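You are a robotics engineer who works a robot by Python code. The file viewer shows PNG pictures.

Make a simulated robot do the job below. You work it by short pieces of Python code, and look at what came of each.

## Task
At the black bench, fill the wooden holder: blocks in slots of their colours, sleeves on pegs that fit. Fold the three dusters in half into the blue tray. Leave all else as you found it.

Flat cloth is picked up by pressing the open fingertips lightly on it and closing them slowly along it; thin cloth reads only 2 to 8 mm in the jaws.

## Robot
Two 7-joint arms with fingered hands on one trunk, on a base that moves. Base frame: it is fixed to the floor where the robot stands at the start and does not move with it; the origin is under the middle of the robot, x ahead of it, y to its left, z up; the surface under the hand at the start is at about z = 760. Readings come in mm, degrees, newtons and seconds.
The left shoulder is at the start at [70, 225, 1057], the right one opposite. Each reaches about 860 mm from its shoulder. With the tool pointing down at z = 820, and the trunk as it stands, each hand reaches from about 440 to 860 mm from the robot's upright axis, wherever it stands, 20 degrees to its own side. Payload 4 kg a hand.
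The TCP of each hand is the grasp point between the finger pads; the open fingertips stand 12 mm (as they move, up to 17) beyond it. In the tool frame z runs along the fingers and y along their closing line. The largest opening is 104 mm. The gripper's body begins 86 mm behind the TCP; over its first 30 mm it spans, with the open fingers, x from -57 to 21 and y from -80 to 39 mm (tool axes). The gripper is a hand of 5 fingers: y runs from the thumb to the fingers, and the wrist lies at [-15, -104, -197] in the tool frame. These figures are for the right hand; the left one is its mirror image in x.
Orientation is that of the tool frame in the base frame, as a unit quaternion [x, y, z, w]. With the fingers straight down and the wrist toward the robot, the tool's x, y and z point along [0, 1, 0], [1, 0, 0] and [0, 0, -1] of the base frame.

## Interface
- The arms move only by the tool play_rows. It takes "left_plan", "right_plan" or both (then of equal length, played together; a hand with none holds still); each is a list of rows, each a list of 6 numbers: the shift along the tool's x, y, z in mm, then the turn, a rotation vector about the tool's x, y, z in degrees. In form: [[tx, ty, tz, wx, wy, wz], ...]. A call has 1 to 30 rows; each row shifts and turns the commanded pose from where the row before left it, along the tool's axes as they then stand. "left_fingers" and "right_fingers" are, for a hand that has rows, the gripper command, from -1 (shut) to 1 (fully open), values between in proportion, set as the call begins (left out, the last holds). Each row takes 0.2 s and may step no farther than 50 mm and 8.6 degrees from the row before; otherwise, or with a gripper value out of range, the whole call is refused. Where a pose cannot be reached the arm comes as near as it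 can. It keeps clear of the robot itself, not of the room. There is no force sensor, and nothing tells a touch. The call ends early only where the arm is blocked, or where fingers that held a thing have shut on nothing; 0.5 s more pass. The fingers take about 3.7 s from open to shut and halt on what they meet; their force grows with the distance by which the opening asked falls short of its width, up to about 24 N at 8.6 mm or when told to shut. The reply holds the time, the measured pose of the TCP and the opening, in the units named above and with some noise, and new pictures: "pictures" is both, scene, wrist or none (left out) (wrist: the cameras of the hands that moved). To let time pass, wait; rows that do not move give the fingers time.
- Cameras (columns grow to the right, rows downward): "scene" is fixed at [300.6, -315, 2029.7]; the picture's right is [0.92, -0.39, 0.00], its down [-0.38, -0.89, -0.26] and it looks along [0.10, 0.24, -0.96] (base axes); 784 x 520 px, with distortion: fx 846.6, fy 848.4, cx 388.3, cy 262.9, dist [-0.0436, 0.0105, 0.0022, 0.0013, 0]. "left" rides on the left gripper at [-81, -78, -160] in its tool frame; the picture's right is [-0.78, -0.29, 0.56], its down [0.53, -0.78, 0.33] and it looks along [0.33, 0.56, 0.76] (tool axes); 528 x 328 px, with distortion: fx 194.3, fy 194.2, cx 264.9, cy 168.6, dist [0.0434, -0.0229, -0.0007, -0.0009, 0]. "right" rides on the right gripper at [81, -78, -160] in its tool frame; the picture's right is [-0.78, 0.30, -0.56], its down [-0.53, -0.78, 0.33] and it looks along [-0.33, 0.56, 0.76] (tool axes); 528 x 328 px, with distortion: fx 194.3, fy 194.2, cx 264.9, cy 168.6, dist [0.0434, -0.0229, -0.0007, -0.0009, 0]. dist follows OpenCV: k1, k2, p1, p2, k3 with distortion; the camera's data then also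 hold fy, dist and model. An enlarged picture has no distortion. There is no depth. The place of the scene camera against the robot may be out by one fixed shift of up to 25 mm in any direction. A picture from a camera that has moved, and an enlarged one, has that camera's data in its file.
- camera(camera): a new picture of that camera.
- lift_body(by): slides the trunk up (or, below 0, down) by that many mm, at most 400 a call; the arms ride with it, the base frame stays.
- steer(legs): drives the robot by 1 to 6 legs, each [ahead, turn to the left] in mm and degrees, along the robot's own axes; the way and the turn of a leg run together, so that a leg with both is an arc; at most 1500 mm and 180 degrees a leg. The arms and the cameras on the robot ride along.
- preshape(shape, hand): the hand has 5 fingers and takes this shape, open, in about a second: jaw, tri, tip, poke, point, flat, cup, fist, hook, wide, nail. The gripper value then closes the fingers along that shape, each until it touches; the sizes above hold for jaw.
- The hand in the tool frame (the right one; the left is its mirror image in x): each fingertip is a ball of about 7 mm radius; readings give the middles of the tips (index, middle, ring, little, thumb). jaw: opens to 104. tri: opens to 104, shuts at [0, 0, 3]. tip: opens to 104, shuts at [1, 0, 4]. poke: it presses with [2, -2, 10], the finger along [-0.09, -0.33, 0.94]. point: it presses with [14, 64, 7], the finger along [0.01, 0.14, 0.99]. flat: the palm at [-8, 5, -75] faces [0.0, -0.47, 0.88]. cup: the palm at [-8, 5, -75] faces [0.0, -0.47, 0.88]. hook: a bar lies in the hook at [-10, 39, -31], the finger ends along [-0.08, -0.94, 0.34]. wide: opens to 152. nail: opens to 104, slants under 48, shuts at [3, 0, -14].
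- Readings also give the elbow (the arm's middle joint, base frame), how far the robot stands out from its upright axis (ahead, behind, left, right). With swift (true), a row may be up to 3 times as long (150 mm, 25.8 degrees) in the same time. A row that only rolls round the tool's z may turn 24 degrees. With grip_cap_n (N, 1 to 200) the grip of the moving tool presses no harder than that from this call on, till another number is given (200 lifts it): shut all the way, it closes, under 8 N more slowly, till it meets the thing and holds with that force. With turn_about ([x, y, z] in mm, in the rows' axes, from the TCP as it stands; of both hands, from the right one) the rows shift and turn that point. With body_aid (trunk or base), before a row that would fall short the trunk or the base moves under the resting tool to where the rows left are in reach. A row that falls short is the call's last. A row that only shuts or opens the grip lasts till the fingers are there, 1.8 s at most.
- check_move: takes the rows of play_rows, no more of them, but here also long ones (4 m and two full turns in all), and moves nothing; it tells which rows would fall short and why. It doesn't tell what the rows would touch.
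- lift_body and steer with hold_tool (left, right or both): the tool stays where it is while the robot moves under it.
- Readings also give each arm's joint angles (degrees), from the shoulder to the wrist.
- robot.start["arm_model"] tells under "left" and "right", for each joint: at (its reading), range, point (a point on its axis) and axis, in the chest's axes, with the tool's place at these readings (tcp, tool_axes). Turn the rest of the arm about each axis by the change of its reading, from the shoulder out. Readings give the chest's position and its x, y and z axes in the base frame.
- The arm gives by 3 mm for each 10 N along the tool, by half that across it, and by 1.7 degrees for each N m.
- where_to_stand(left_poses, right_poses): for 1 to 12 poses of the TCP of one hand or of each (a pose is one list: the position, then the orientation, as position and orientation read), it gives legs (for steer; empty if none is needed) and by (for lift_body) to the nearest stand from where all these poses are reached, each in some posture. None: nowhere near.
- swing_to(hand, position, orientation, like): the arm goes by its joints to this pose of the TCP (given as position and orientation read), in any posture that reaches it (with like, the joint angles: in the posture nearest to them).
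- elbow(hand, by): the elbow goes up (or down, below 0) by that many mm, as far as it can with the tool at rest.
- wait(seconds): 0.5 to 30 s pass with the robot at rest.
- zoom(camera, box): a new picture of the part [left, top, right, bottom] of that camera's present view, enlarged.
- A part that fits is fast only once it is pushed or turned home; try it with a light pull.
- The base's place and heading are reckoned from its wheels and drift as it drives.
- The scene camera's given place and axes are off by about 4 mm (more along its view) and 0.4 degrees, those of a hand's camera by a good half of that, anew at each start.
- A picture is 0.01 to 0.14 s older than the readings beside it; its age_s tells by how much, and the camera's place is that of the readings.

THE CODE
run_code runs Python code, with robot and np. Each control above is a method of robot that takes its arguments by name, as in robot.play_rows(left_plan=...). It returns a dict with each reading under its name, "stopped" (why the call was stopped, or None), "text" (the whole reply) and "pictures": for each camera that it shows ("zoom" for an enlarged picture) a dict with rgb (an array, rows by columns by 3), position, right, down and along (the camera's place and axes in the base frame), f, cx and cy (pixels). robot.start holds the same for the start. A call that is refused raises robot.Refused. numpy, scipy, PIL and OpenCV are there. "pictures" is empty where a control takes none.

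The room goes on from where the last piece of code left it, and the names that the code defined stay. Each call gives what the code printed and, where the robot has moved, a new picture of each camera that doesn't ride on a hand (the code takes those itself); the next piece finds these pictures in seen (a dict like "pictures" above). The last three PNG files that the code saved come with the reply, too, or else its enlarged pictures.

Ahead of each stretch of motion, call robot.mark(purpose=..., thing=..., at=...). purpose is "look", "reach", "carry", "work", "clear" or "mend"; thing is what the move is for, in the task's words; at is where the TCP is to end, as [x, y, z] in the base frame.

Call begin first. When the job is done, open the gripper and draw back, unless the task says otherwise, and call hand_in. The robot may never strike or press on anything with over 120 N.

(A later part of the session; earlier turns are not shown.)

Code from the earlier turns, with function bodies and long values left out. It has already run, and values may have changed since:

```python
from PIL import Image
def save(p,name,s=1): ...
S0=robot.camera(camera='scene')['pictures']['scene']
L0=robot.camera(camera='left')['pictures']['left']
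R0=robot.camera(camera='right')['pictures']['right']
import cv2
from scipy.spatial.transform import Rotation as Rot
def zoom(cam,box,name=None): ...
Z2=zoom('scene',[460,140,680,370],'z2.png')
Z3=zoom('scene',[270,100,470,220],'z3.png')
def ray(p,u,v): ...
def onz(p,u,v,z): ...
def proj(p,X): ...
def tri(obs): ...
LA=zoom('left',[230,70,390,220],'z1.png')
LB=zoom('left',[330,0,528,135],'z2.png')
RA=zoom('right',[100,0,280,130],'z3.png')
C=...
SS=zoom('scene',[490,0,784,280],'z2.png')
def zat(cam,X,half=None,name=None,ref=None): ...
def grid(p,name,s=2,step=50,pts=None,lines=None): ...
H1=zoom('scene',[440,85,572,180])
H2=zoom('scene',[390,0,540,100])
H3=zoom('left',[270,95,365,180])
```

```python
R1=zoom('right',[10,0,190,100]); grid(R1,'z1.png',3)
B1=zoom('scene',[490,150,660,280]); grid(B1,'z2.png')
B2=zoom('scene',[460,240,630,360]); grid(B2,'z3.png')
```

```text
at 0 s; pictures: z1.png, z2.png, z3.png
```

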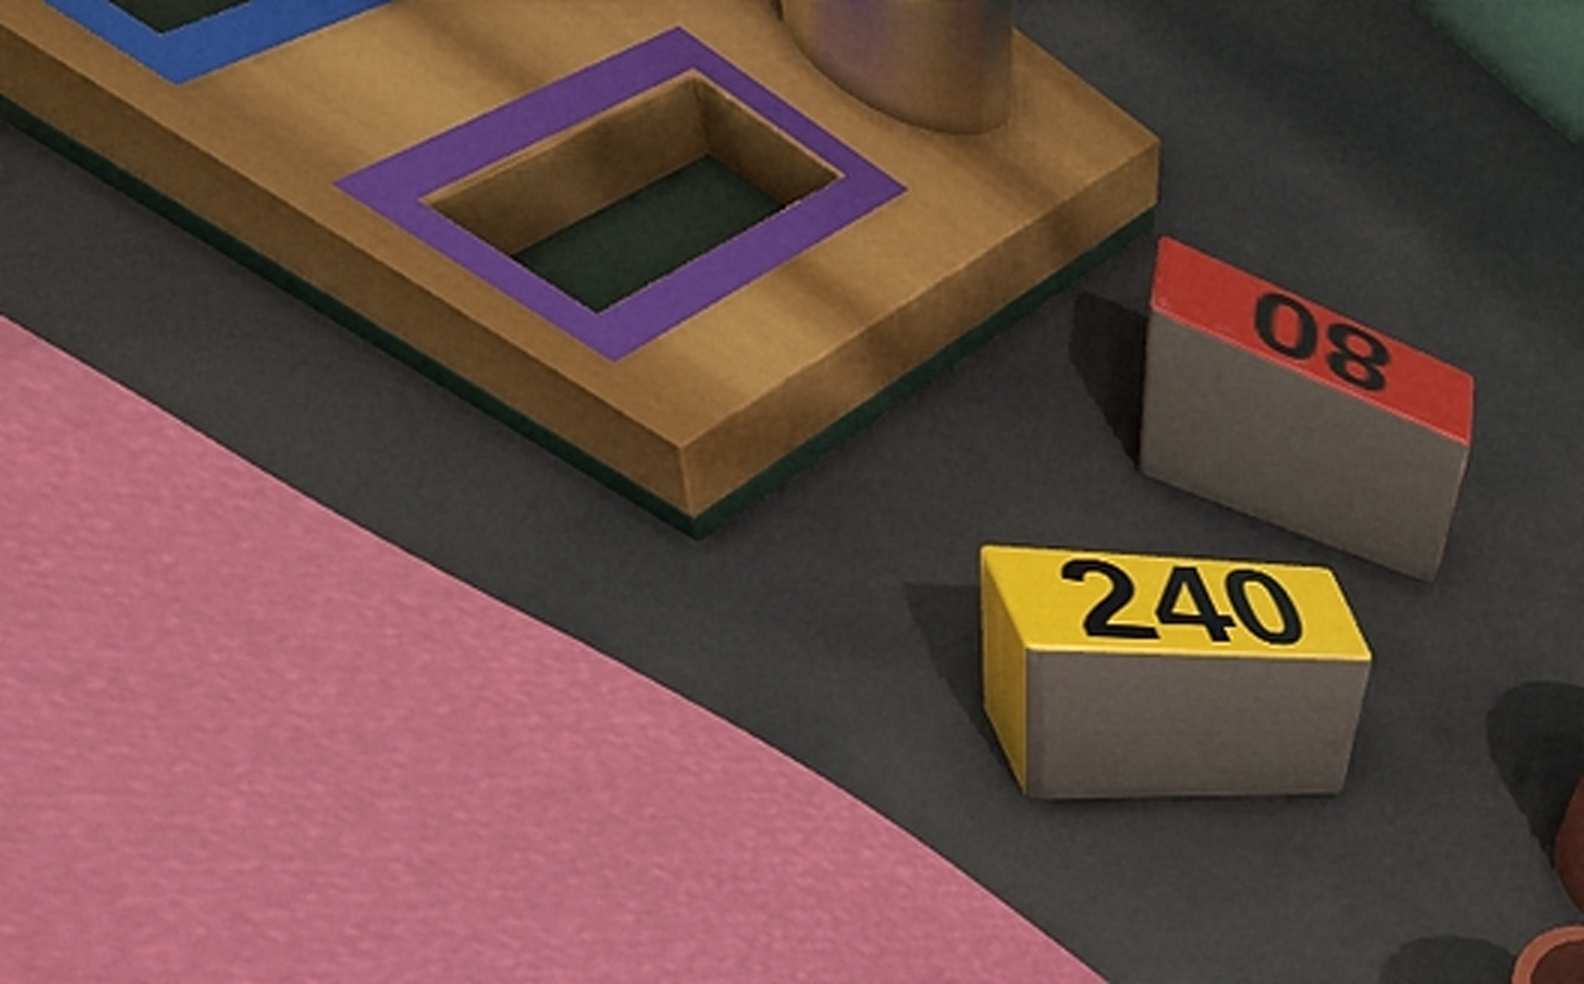

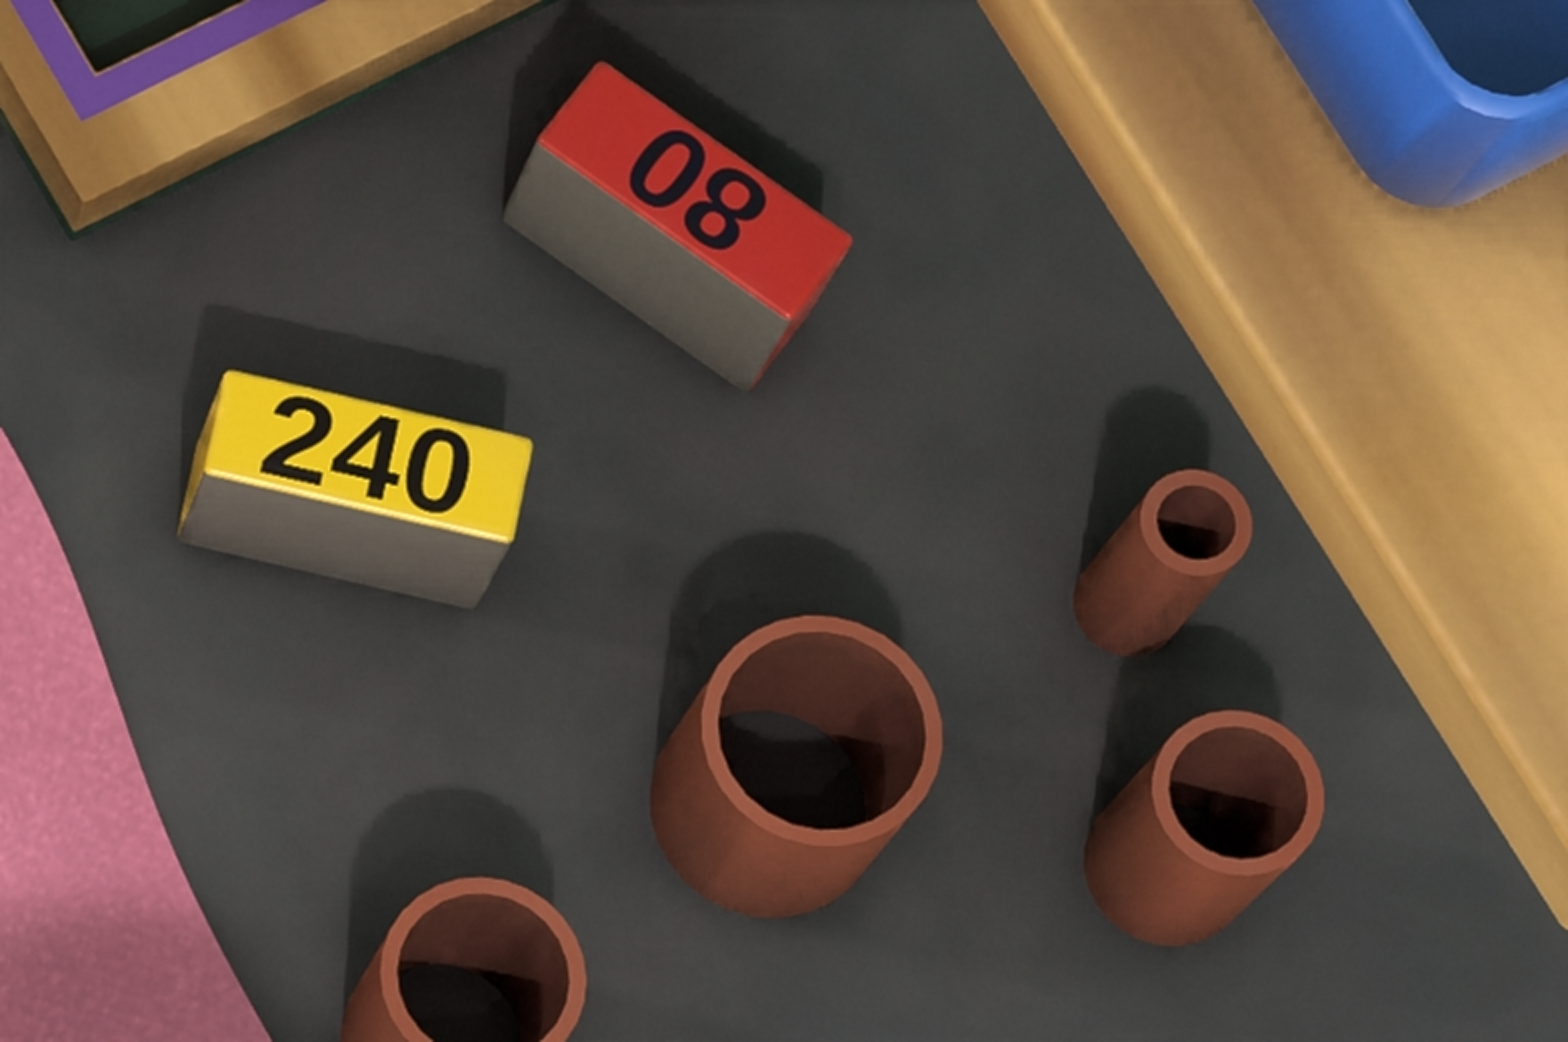

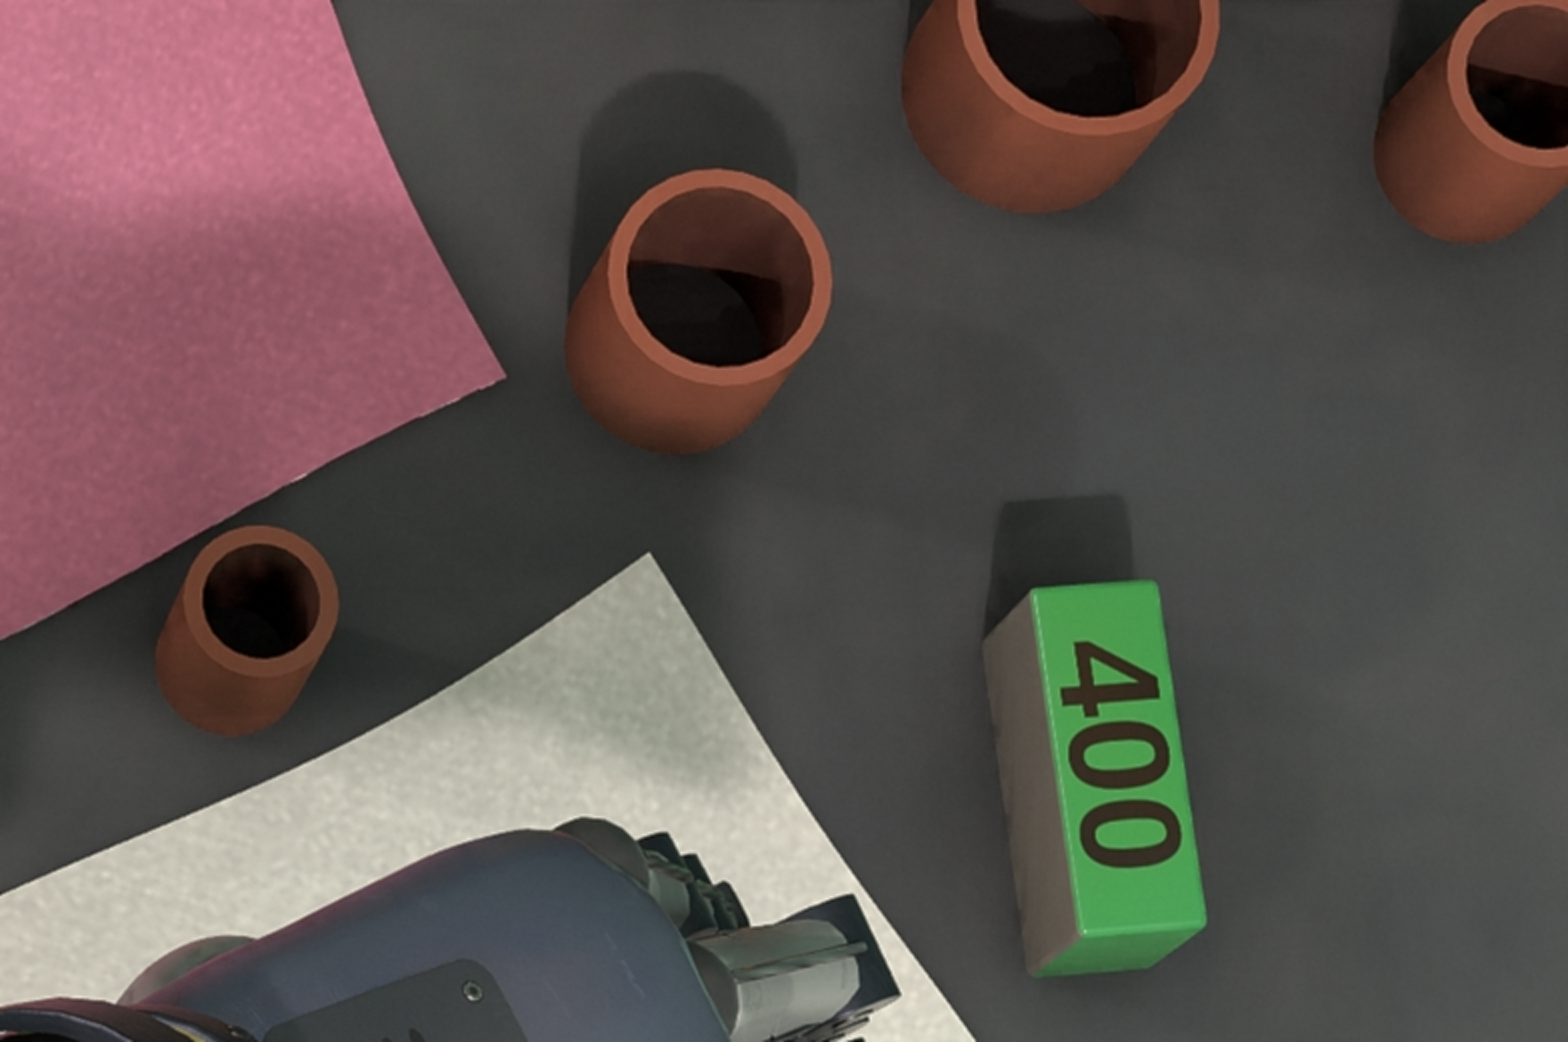

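```python
R2=zoom('right',[140,90,280,190]); grid(R2,'z1.png',3)
R3=zoom('right',[20,205,190,325]); grid(R3,'z2.png',3)
L2=zoom('left',[290,180,450,328]); grid(L2,'z3.png',3)
```

```text
at 0 s; pictures: z1.png, z2.png, z3.png
```

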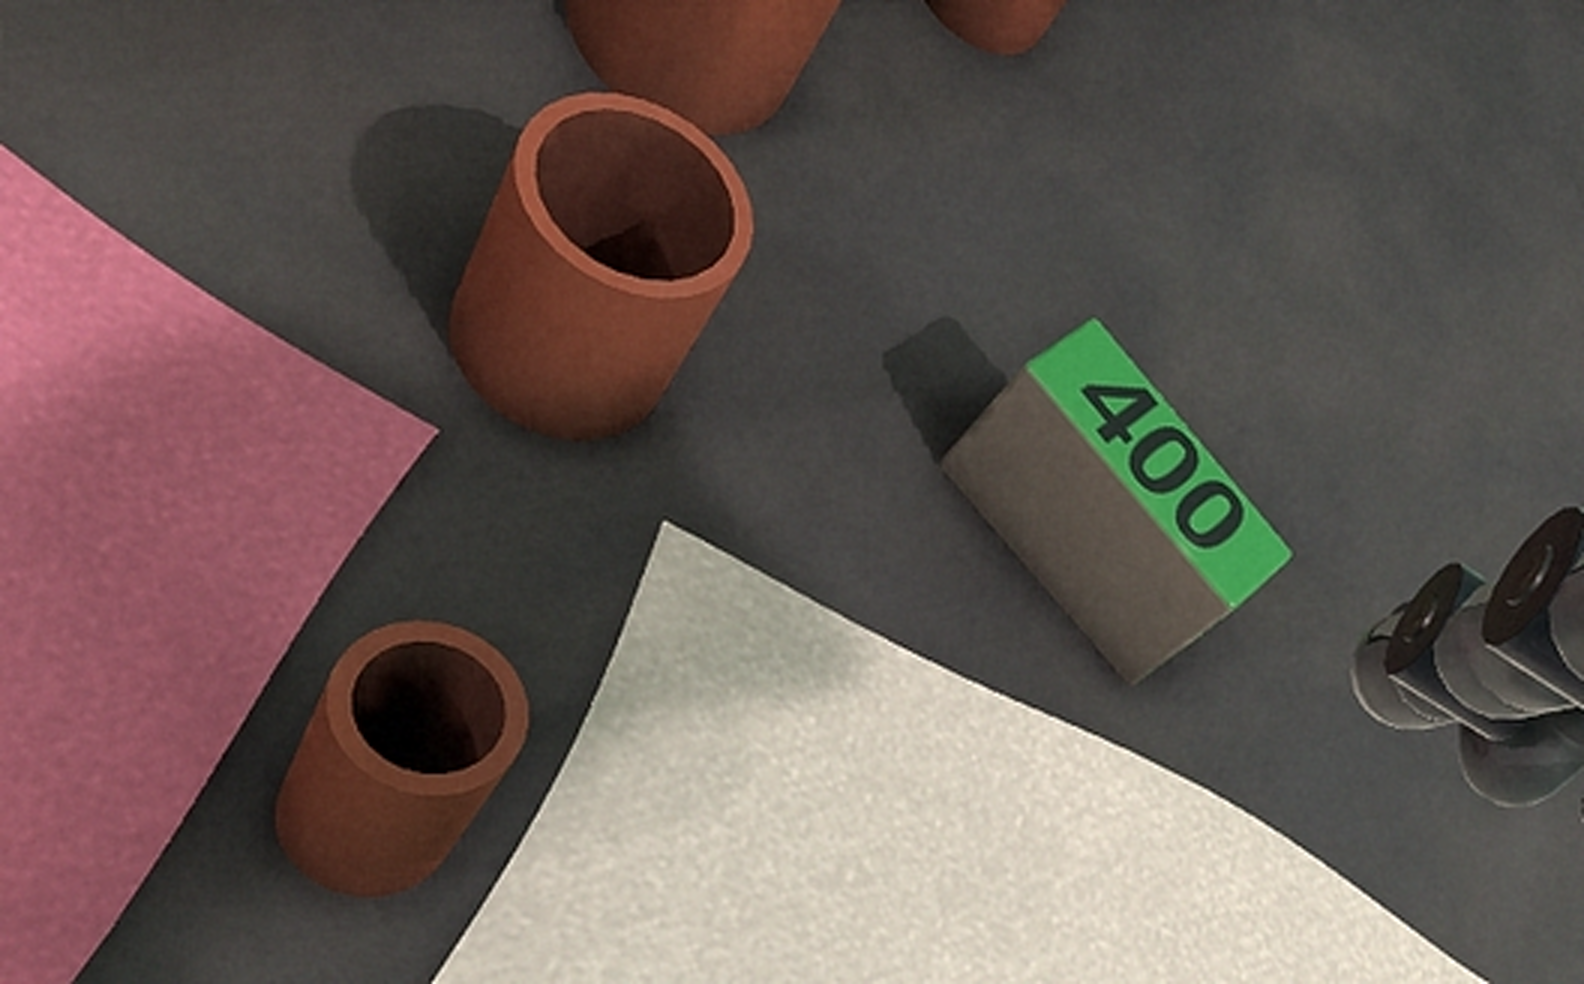

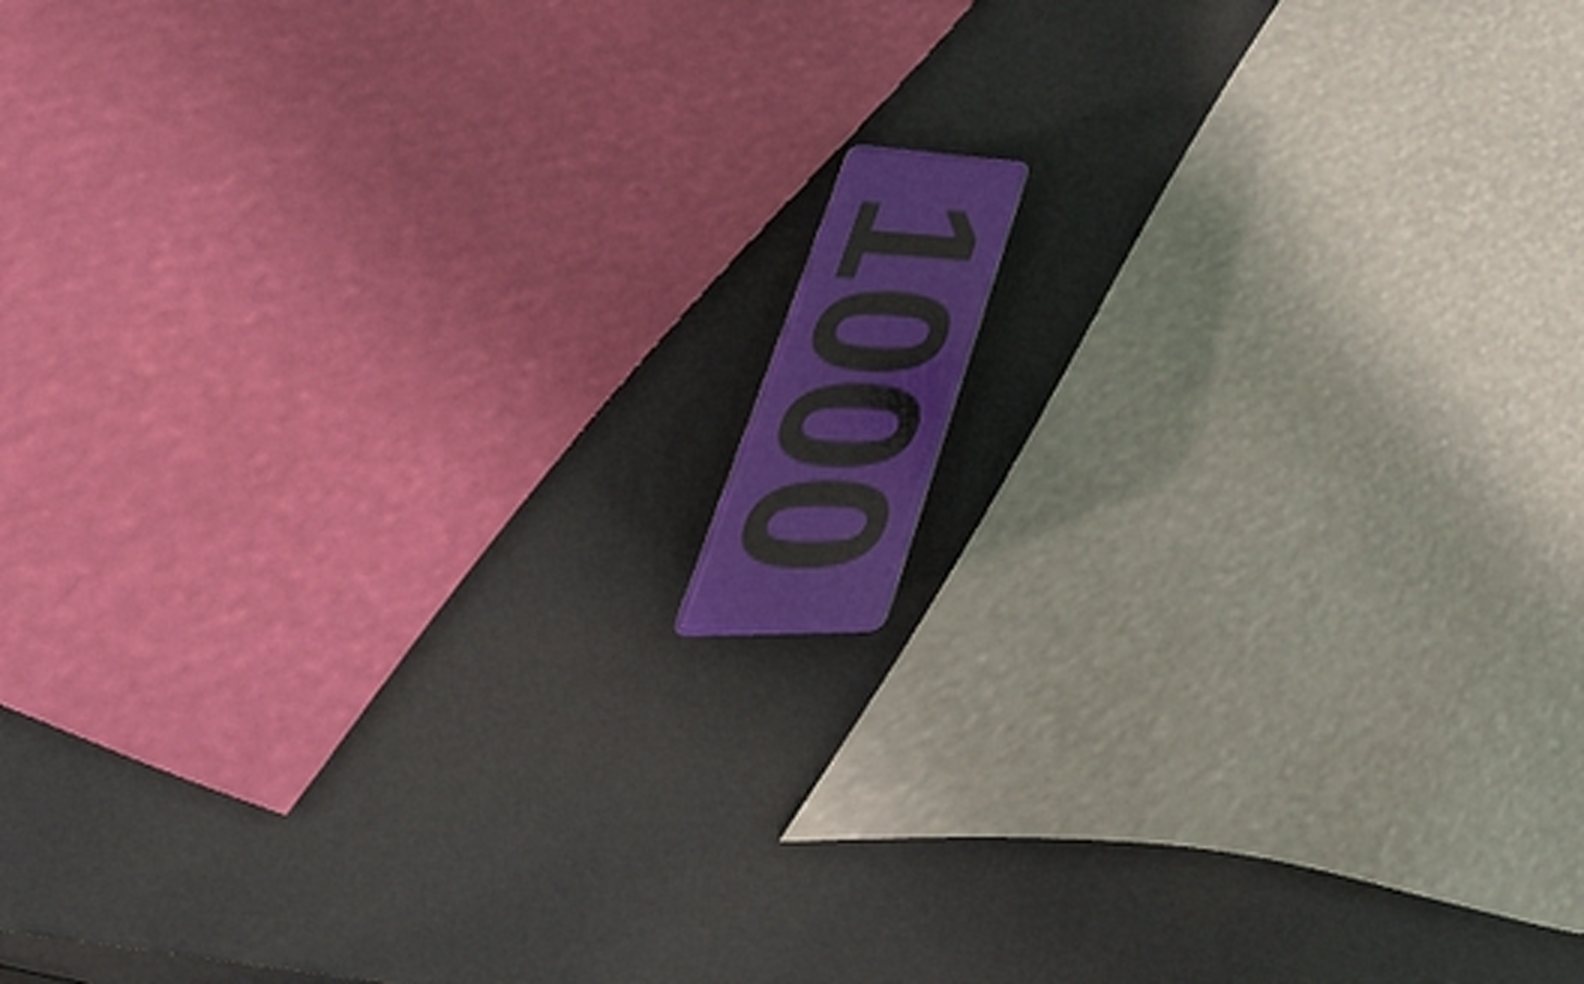

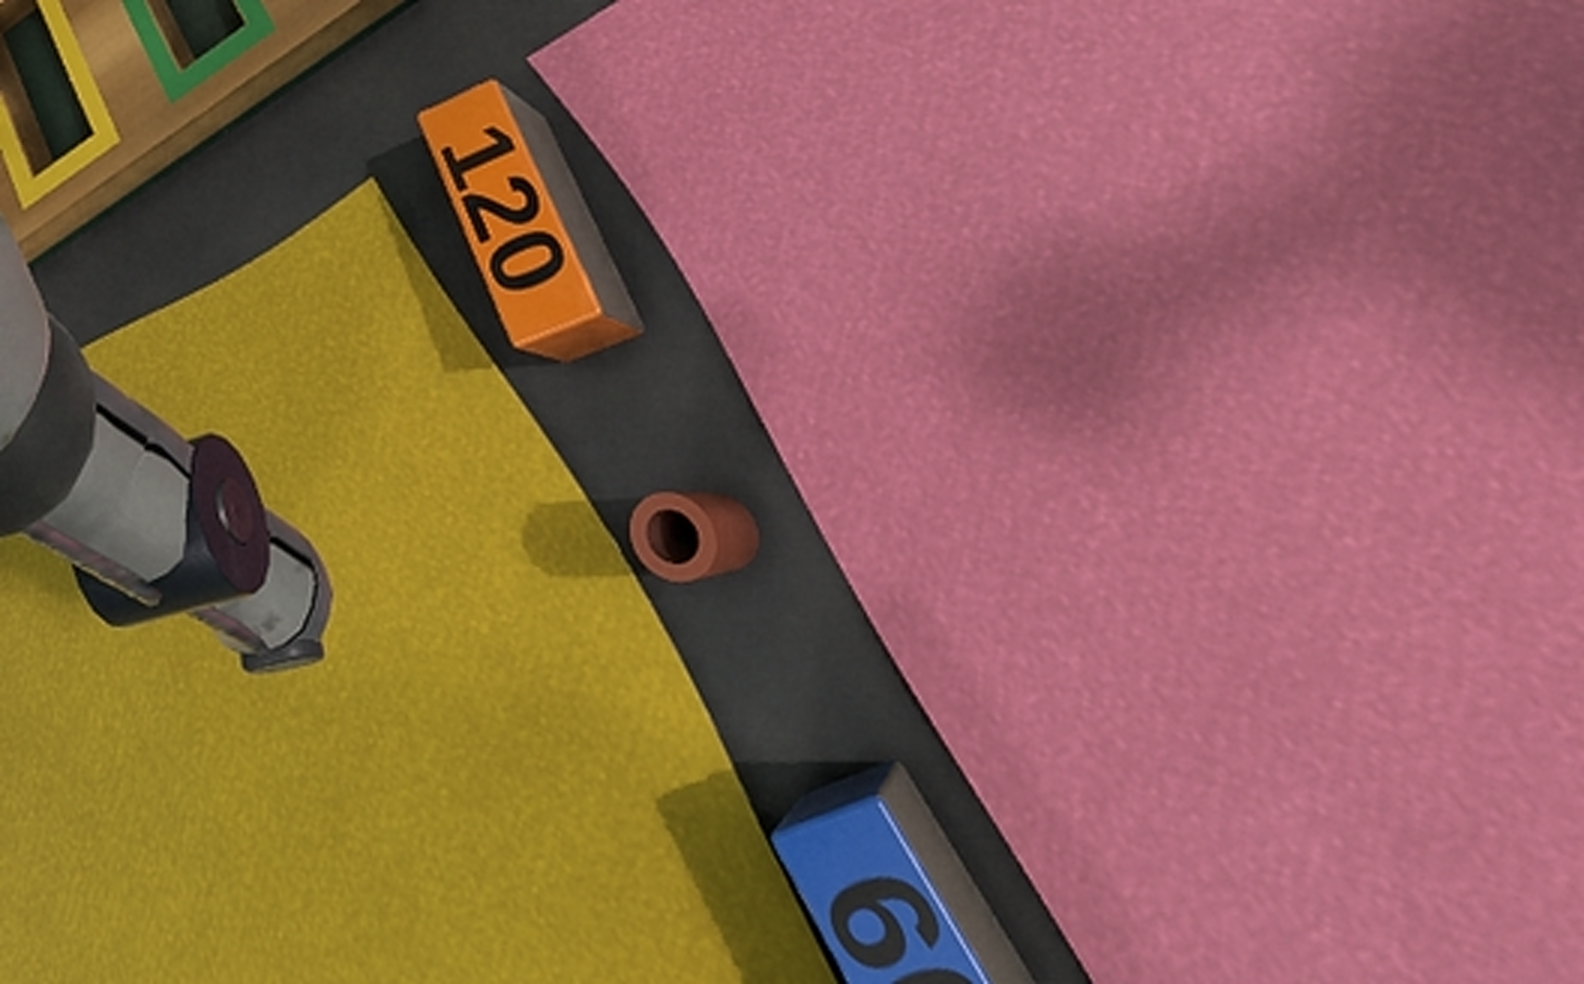

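```python
from scipy.optimize import least_squares
OBS=[]
def add(cam,p,s,d):
    for k,(u,v) in d.items(): OBS.append((k,cam,p,(u+.5)/s-.5,(v+.5)/s-.5))
add('scene',H1,2,dict(puA=(912,418),puB=(1047,641),puC=(581,873),puD=(446,647),blA=(708,85),blB=(843,303),blC=(379,530),blD=(247,308),grC=(180,194),hNR=(580,985),hFR=(1462,547),p6=(1208,333),pkFL=(94,663),puiA=(893,477),puiB=(983,626),puiC=(600,812),puiD=(511,664)))
add('left',H3,3,dict(puA=(671,437),puB=(859,289),puC=(1126,588),puD=(907,745),blA=(408,646),blB=(579,509),blC=(799,820),blD=(602,964),grA=(164,836),grB=(323,712),yeB=(88,898),hNR=(1245,562),hFR=(755,45),p6=(602,153),p5=(331,380),puiA=(722,436),puiB=(848,339),puiC=(1060,587),puiD=(922,687)))
add('scene',H2,2,dict(grA=(947,656),grB=(1071,858),grD=(514,862),yeA=(764,353),yeB=(886,552),yeC=(452,758),orA=(583,58),orB=(702,254),p3=(1020,254),p4=(1212,562),p5=(1407,877)))
add('right',R1,3,dict(puA=(679,26),puB=(908,188),puC=(615,363),puD=(333,184),blC=(178,85),hNR=(683,446),hFR=(1160,141),Y1=(981,545),Y2=(1333,566),Y3=(1372,658),Y4=(1028,649),R1=(1161,235),R2=(1474,376),R3=(1469,443),R4=(1151,308)))
add('scene',B1,2,dict(Y1=(226,369),Y2=(535,439),Y3=(512,543),Y4=(203,473),R1=(601,60),R2=(854,237),R3=(790,320),R4=(537,142),s2=(1196,522),s4=(1238,792),s6=(821,730)))
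add('scene',B2,2,dict(s5=(720,277),s3=(261,601),pkFR=(506,378),whFL=(650,552),G1=(1030,588),G2=(1158,580),G3=(1208,928),G4=(1079,936)))
add('right',R2,3,dict(s5=(634,195),s3=(428,708),pkFR=(439,431),whFL=(665,520),G1=(1026,367),G2=(1096,317),G3=(1294,553),G4=(1233,608)))
add('right',R3,3,dict(pkNR=(286,815),whNL=(780,841),P1=(847,143),P2=(1031,163),P3=(884,631),P4=(672,636)))
add('left',L2,3,dict(pkFL=(527,59),yeFR=(374,177),O1=(417,115),O2=(496,78),O3=(602,315),O4=(514,349),s1=(673,536),Bl1=(772,832),Bl2=(880,795),grC=(275,28),grD=(173,101),yeC=(120,139),yeD=(26,207)))
add('scene',Z3,1,dict(pkFL=(679,204.5),yeFR=(605,101),O1=(626,123),O2=(643,168),O3=(502,214),O4=(484,169),s1=(391,231),Bl1=(265,262),Bl2=(288,306),Bl3=(150,365),Bl4=(128,321),pkNL=(107,440),yeNR=(57,368)))
add('scene',S0,2,dict(pkNR=(724,699),whNL=(763,757)))
add('right',RA,1,dict(s2=(344,128),s4=(388,184),s6=(305,191)))
add('left',LB,1,dict(s2=(135,97),s4=(212,55),s6=(220,130),s5=(347,162),whFL=(408,200),pkFR=(352,246)))
add('left',LA,1,dict(Y1=(420,105),Y2=(426,35),Y3=(461,30),Y4=(458,103)))
CAL={c:np.zeros(6) for c in ('scene','left','right')}
def cor(p,cam,c=None):
    c=CAL[cam] if c is None else c
    M=np.stack([p['right'],p['down'],p['along']],1).astype(float)
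    U,_,Vt=np.linalg.svd(M);M=U@Vt
    q=dict(p);q['position']=np.array(p['position'])+M@c[:3]
    M=M@Rot.from_rotvec(np.radians(c[3:])).as_matrix()
    q['right'],q['down'],q['along']=M.T
    return q
GROUPS={'top':['puA','puB','puC','puD','blA','blB','blC','blD','grA','grB','grC','grD','yeA','yeB','yeC','yeD','orA','orB','puiA','puiB','puiC','puiD'],
 'blk':['Y1','Y2','Y3','Y4','R1','R2','R3','R4','G1','G2','G3','G4','P1','P2','P3','P4','O1','O2','O3','O4','Bl1','Bl2','Bl3','Bl4'],
 'slv':['s1','s2','s3','s4','s5','s6'],'peg':['p3','p4','p5','p6'],'clo':['pkFL','pkFR','pkNR','pkNL','whFL','whNL','yeFR','yeNR']}
GZ=dict(top=780.,blk=802.,slv=811.,peg=820.,clo=761.)
PT={}
def bundle(verbose=True):
    names=sorted({o[0] for o in OBS});gi={n:g for g,l in GROUPS.items() for n in l};gs=list(GROUPS)
    X0=[]
    for n in names:
        o=[o for o in OBS if o[0]==n][0]
        X0.append(PT[n] if n in PT else onz(o[2],o[3],o[4],GZ.get(gi.get(n),780)))
    idx={n:i for i,n in enumerate(names)}
    pics={}
    for n,cam,p,u,v in OBS: pics.setdefault(id(p),[cam,p,[],[]]);pics[id(p)][2].append(idx[n]);pics[id(p)][3].append((u,v))
    cams=['scene','left','right']
    def f(x,rep=False):
        c=x[:18].reshape(3,6);gz=x[18:18+len(gs)];X=x[18+len(gs):].reshape(-1,3);r=[]
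        for cam,p,ii,uv in pics.values():
            q=cor(p,cam,c[cams.index(cam)]);e=proj(q,X[ii])-np.array(uv)
            mmpp=((X[ii]-q['position'])@q['along'])/q['f']
            e=e*mmpp[:,None]/np.sqrt(0.2**2+(0.6*mmpp[:,None])**2);r.append(e.ravel())
            if rep:
                for i,ee in zip(ii,e):
                    if np.linalg.norm(ee)>2: print('  res',names[i],cam,ee)
        r+= [c[0,:3]/12,c[0,3:]/0.3,c[1,:3]/1.5,c[1,3:]/0.17,c[2,:3]/1.5,c[2,3:]/0.17]
        r.append([(X[idx[n],2]-gz[gs.index(gi[n])])/(0.8 if gi[n]=='clo' else 0.2) for n in names if n in gi])
        return np.concatenate(r)
    x0=np.concatenate([CAL[c] for c in cams]+[[GZ[g] for g in gs]]+X0)
    s=least_squares(f,x0,loss='soft_l1',f_scale=2)
    x=s.x
    for i,c in enumerate(cams): CAL[c]=x[6*i:6*i+6]
    for i,g in enumerate(gs): GZ[g]=x[18+i]
    for n,X in zip(names,x[18+len(gs):].reshape(-1,3)): PT[n]=X
    f(x,True)
    print('cost',s.cost,{k:np.round(v,2).tolist() for k,v in CAL.items()},{k:round(v,1) for k,v in GZ.items()})
bundle()
for n in sorted(PT): print(n,PT[n],end='; ')
def rect(ns):
    P=np.array([PT[n][:2] for n in ns]);e=[P[(i+1)%4]-P[i] for i in range(4)]
    a=(e[0]-e[2])/2;b=(e[1]-e[3])/2
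    if np.linalg.norm(a)<np.linalg.norm(b): a,b=b,a
    ang=(np.degrees(np.arctan2(a[1],a[0]))+90)%180-90
    return P.mean(0),round(np.linalg.norm(a),1),round(np.linalg.norm(b),1),round(ang,1)
print()
for k in ['Y','R','G','P','O','Bl']: print(k,rect([k+str(i) for i in (1,2,3,4)]))
for k in ['pu','pui','bl','gr','ye']: print(k,rect([k+i for i in 'ABCD']))
```

```text
res pkFR left [1.2 1.6]
  res Y4 left [-2.1 -2.2]
cost 33.32237857080786 {'scene': [-1.43, 8.51, 6.22, 0.41, 0.13, -0.01], 'left': [-0.41, -0.2, -0.22, -0.03, -0.06, -0.16], 'right': [-0.17, 0.22, 0.22, -0.07, 0.09, 0.08]} {'top': np.float64(780.5), 'blk': np.float64(800.5), 'slv': np.float64(808.7), 'peg': np.float64(815.4), 'clo': np.float64(759.5)}
Bl1 [426.7 178.6 800.5]; Bl2 [427.5 157.6 800.5]; Bl3 [368.4 155.9 800.5]; Bl4 [367.2 176.5 800.5]; G1 [ 659.3 -174.9  800.5]; G2 [ 680.1 -182.   800.5]; G3 [ 660.9 -238.9  800.5]; G4 [ 640.4 -231.7  800.5]; O1 [582.7 177.6 800.5]; O2 [581.  156.6 800.5]; O3 [521.2 160.7 800.5]; O4 [522.4 181.6 800.5]; P1 [ 438.8 -109.7  800.5]; P2 [ 445.7 -131.   800.5]; P3 [ 388.8 -149.8  800.5]; P4 [ 381.9 -129.1  800.5]; R1 [736.4  53.  800.5]; R2 [765.3   0.6 800.5]; R3 [746.3  -9.7 800.5]; R4 [717.5  42.5 800.5]; Y1 [641.9  23.5 800.5]; Y2 [690.5 -12.4 800.5]; Y3 [677.  -29.4 800.5]; Y4 [628.5   6.  800.5]; blA [714.  194.1 780.5]; blB [717.3 154.2 780.5]; blC [639.2 147.9 780.5]; blD [636.  187.7 780.5]; grA [709.5 254.3 780.5]; grB [712.6 214.5 780.5]; grC [634.6 208.5 780.5]; grD [631.6 248.  780.6]; hFR [784.3  83.6 779.7]; hNR [636.8  71.8 780.2]; orA [700.4 375.3 780.5]; orB [703.4 335.1 780.5]; p3 [737.8 297.3 815.4]; p4 [742.4 236.8 815.4]; p5 [746.9 176.4 815.4]; p6 [751.5 116.1 815.4]; pkFL [597.4 152.6 759.4]; pkFR [603.4 -99.2 759.3]; pkNL [342.9 148.6 759.5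]; pkNR [ 348.9 -102.9  759.6]; puA [718.7 133.7 780.6]; puB [721.7  93.8 780.6]; puC [643.7  87.5 780.5]; puD [640.5 127.4 780.6]; puiA [712.2 126.1 780.6]; puiB [714.1  99.7 780.5]; puiC [650.3  95.1 780.5]; puiD [648.1 120.9 780.6]; s1 [476.5 167.9 808.7]; s2 [795.8 -78.7 808.6]; s3 [ 536.2 -126.8  808.7]; s4 [ 778.3 -129.4  808.6]; s5 [ 632.3 -106.1  808.8]; s6 [711.6 -88.  808.7]; whFL [ 612.9 -137.9  759.3]; whNL [ 358.9 -155.1  759.7]; yeA [705.1 314.9 780.5]; yeB [708.1 274.8 780.5]; yeC [629.9 268.6 780.5]; yeD [626.9 308.  780.5]; yeFR [588.3 206.7 759.6]; yeNR [335.5 185.4 759.5]; 
Y (array([659.5,  -3.1]), np.float64(60.2), np.float64(21.9), np.float64(-36.3))
R (array([741.4,  21.6]), np.float64(59.7), np.float64(21.7), np.float64(-61.1))
G (array([ 660.2, -206.9]), np.float64(59.9), np.float64(21.9), np.float64(71.4))
P (array([ 413.8, -129.9]), np.float64(60.0), np.float64(22.1), np.float64(18.6))
O (array([551.8, 169.1]), np.float64(60.2), np.float64(21.0), np.float64(-3.9))
Bl (array([397.5, 167.2]), np.float64(59.3), np.float64(20.8), np.float64(1.9))
pu (array([681.2, 110.6]), np.float64(78.3), np.float64(40.0), np.float64(4.6))
pui (array([681.2, 110.5]), np.float64(64.1), np.float64(26.2), np.float64(4.4))
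bl (array([676.6, 171. ]), np.float64(78.3), np.float64(40.0), np.float64(4.6))
gr (array([672.1, 231.3]), np.float64(78.2), np.float64(39.8), np.float64(4.5))
ye (array([667.5, 291.5]), np.float64(78.5), np.float64(39.9), np.float64(4.8))
at 0 s; pictures: none, as the robot has not moved
```

```python
W1=zoom('left',[0,85,130,215]); grid(W1,'z1.png',3)
W2=zoom('left',[0,0,190,115]); grid(W2,'z2.png',3)
W3=zoom('left',[90,190,260,328]); grid(W3,'z3.png',2)
```

```text
at 0 s; pictures: z1.png, z2.png, z3.png
```

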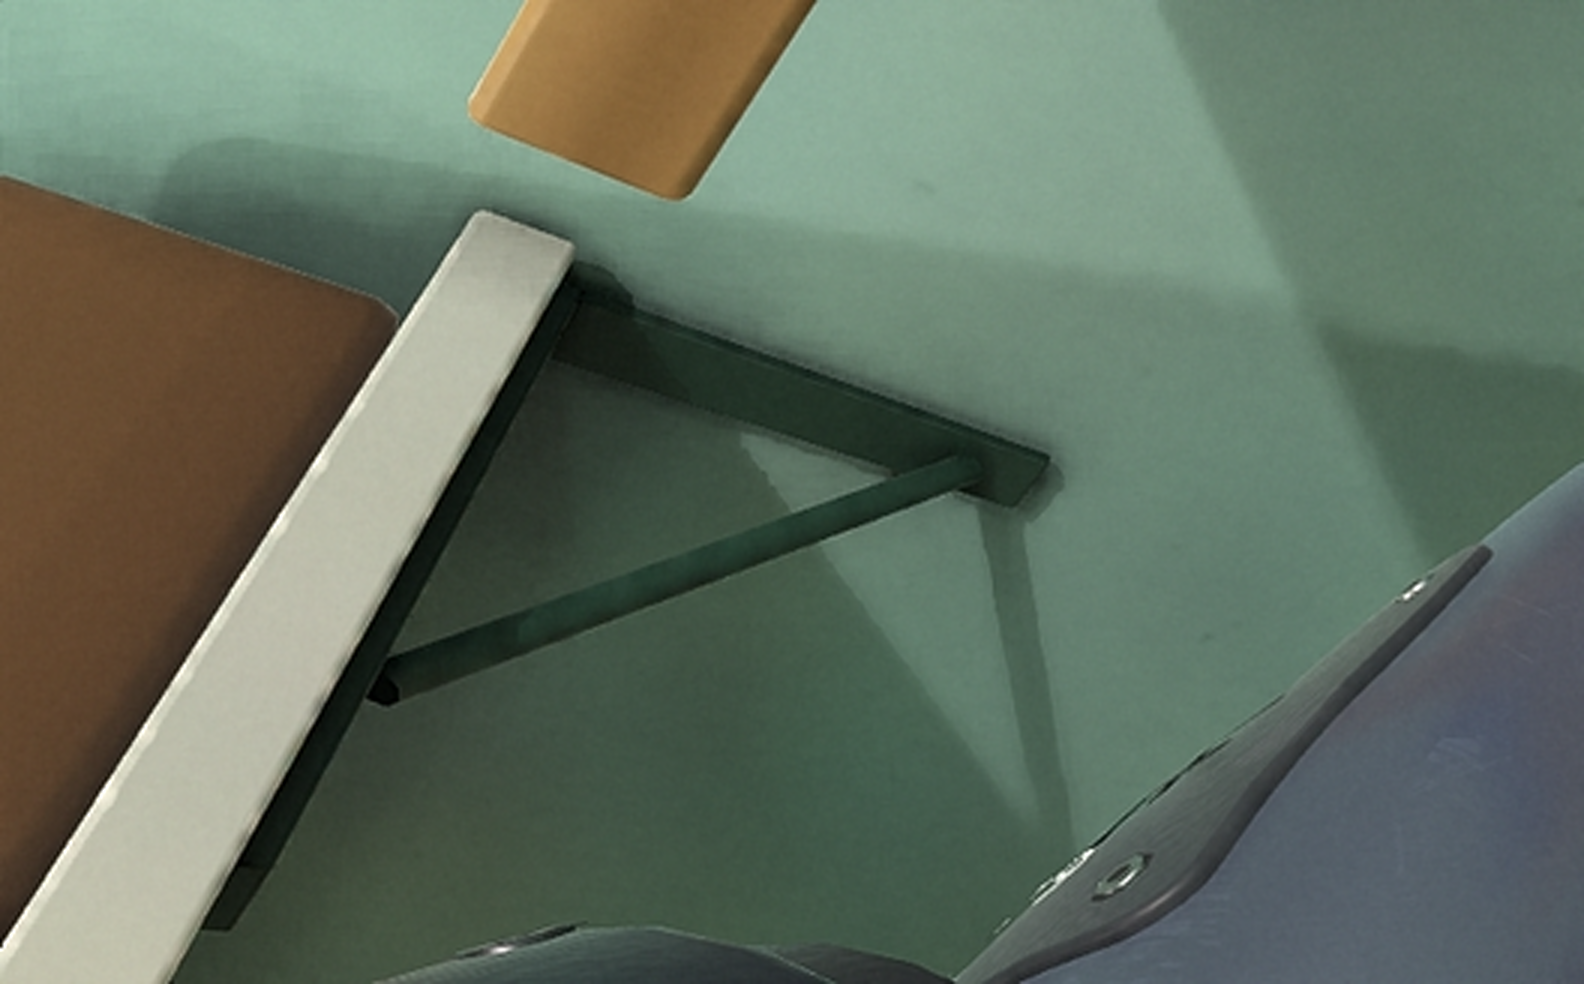

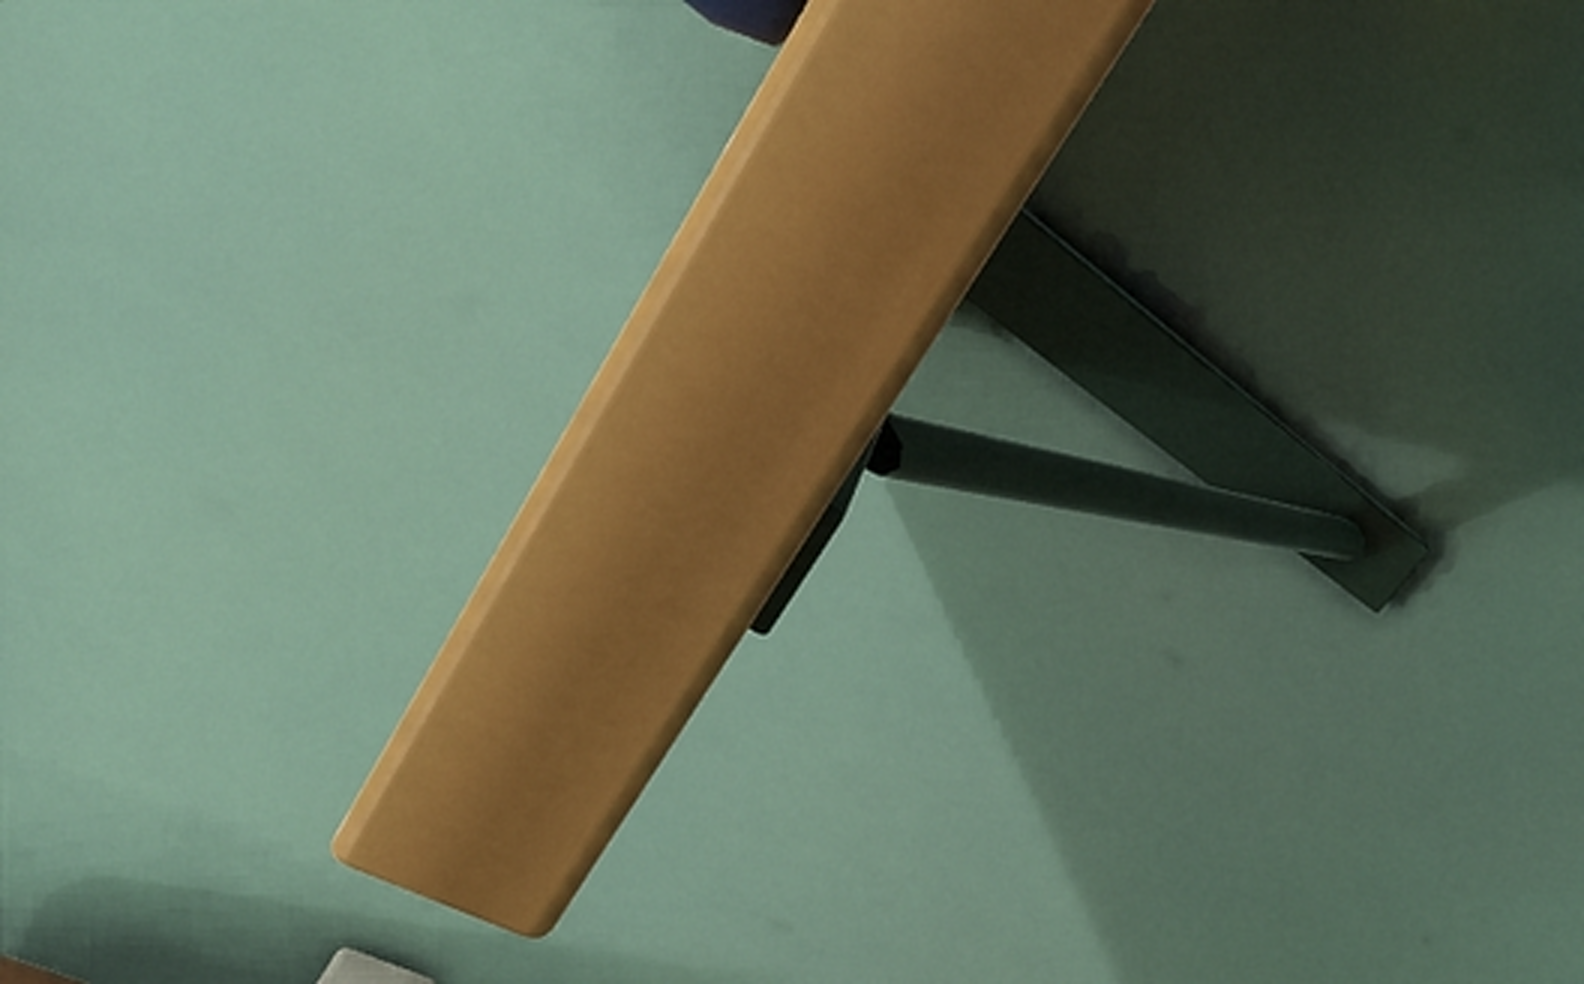

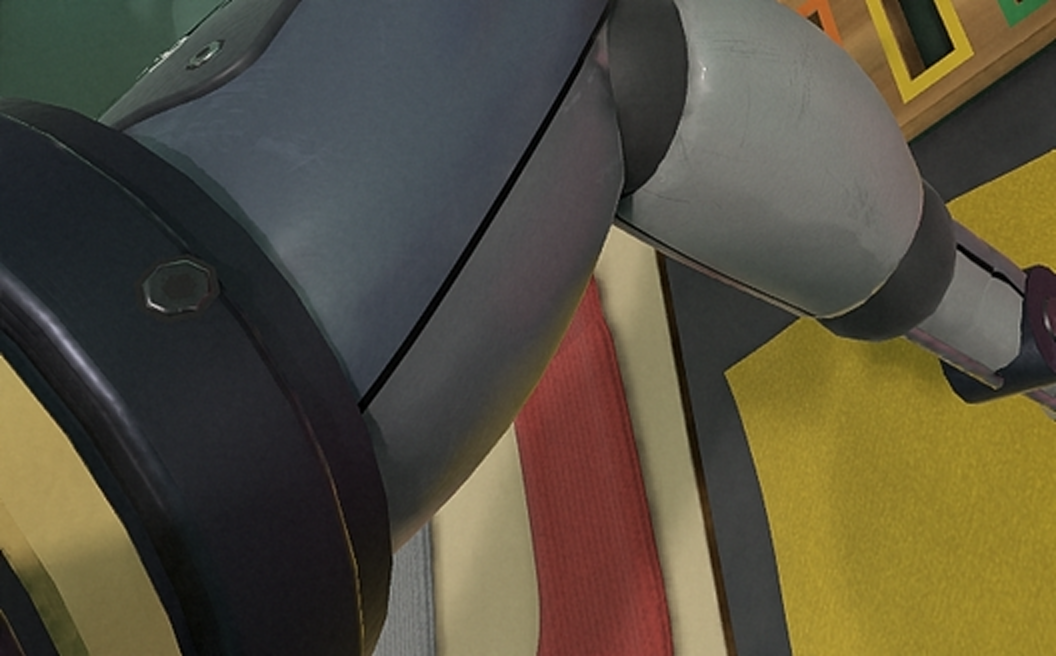

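```python
TH=np.radians(4.4); EX=np.array([np.cos(TH),np.sin(TH),0]); EY=np.array([-np.sin(TH),np.cos(TH),0]); EZ=np.array([0,0,1.])
def onplane(p,u,v,n,d0):
    o,d=ray(p,u,v);return o+d*(d0-o@n)/(d@n)
cS=lambda p:cor(p,'scene');cL=lambda p:cor(p,'left');cR=lambda p:cor(p,'right')
wall=np.mean([onz(cL(L0),226,136,758.5)@EX,onz(cR(R0),321,114,758.5)@EX]);print('wall',wall)
for uv in [(480,208),(575,245),(965,470),(1040,470)]: print('white',onplane(cL(W1),uv[0]/3,uv[1]/3,EX,wall))
for uv in [(1345,535),(1400,580),(1000,250)]: print('wood bracket',onplane(cL(W2),uv[0]/3,uv[1]/3,EX,wall))
for z in (1120,1124):
    a=onz(cS(SS),566,495,z);print(z,a,a@EX,a@EY,onz(cS(SS),266,0,z)@EX)
fr=onz(cS(SS),569,490,1124)@EX
for uv in [(325,858),(548,948),(805,0),(1157,0),(686,0),(780,45)]: print('front',onplane(cL(W2),uv[0]/3,uv[1]/3,EX,fr))
by=onplane(cL(W2),1345/3,535/3,EX,wall)@EY
print('strut top',onplane(cL(W2),885/3,447/3,EY,by))
T1=zoom('scene',[520,0,784,190]); grid(T1,'z1.png')
for z in (1125,1165,1175):
    print(z,[onz(cS(SS),u,v,z) for u,v in [(540,327),(545,303),(345,0),(784,200),(700,0),(784,125)]])
def Rdown(yaw,pitch=0,roll=0):
    # tool y along yaw (deg) ; pitch about tool x, roll about tool y
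    y=np.array([np.cos(np.radians(yaw)),np.sin(np.radians(yaw)),0]);z=np.array([0,0,-1.]);x=np.cross(y,z)
    return np.stack([x,y,z],1)@Rot.from_euler('YX',[roll,pitch],degrees=True).as_matrix()
print(Rdown(0))
```

```text
wall 927.046488180026
white [ 888.8  532.8 1121.1]
white [ 888.7  533.4 1104.3]
white [ 886.3  564.9 1009.3]
white [887.1 554.6 993.8]
wood bracket [ 908.3  279.  1009.5]
wood bracket [908.3 279.3 993.7]
wood bracket [ 908.5  277.2 1090.4]
1120 [ 687.8 -214.3 1120. ] 669.3244665488836 -266.42195095923023 677.5593341540922
1124 [ 686.1 -214.8 1124. ] 667.5581085745422 -266.7586445028202 675.7564356933102
front [ 651.   283.4 1121.1]
front [ 651.   283.6 1103.4]
front [ 659.4  174.7 1121.3]
front [ 661.   153.2 1103.5]
front [ 658.9  181.5 1126.8]
front [ 659.   179.3 1121.2]
strut top [ 781.3  269.3 1095.6]
1125 [array([ 722.2, -113.3, 1125. ]), array([ 732.6, -100.4, 1125. ]), array([ 712.8,  141. , 1125. ]), array([ 905.2,  -97.5, 1125. ]), array([ 928.1,   49.7, 1125. ]), array([ 932.2,  -51.6, 1125. ])]
1165 [array([ 703.2, -122.5, 1165. ]), array([ 713.1, -110.2, 1165. ]), array([ 694.2,  120.5, 1165. ]), array([ 878. , -107.5, 1165. ]), array([ 899.9,   33.2, 1165. ]), array([ 903.9,  -63.6, 1165. ])]
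1175 [array([ 698.4, -124.9, 1175. ]), array([ 708.3, -112.7, 1175. ]), array([ 689.6,  115.3, 1175. ]), array([ 871.2, -109.9, 1175. ]), array([ 892.9,   29. , 1175. ]), array([ 896.8,  -66.6, 1175. ])]
[[ 0.  1.  0.]
 [ 1.  0.  0.]
 [ 0.  0. -1.]]
at 0 s; pictures: z1.png
```

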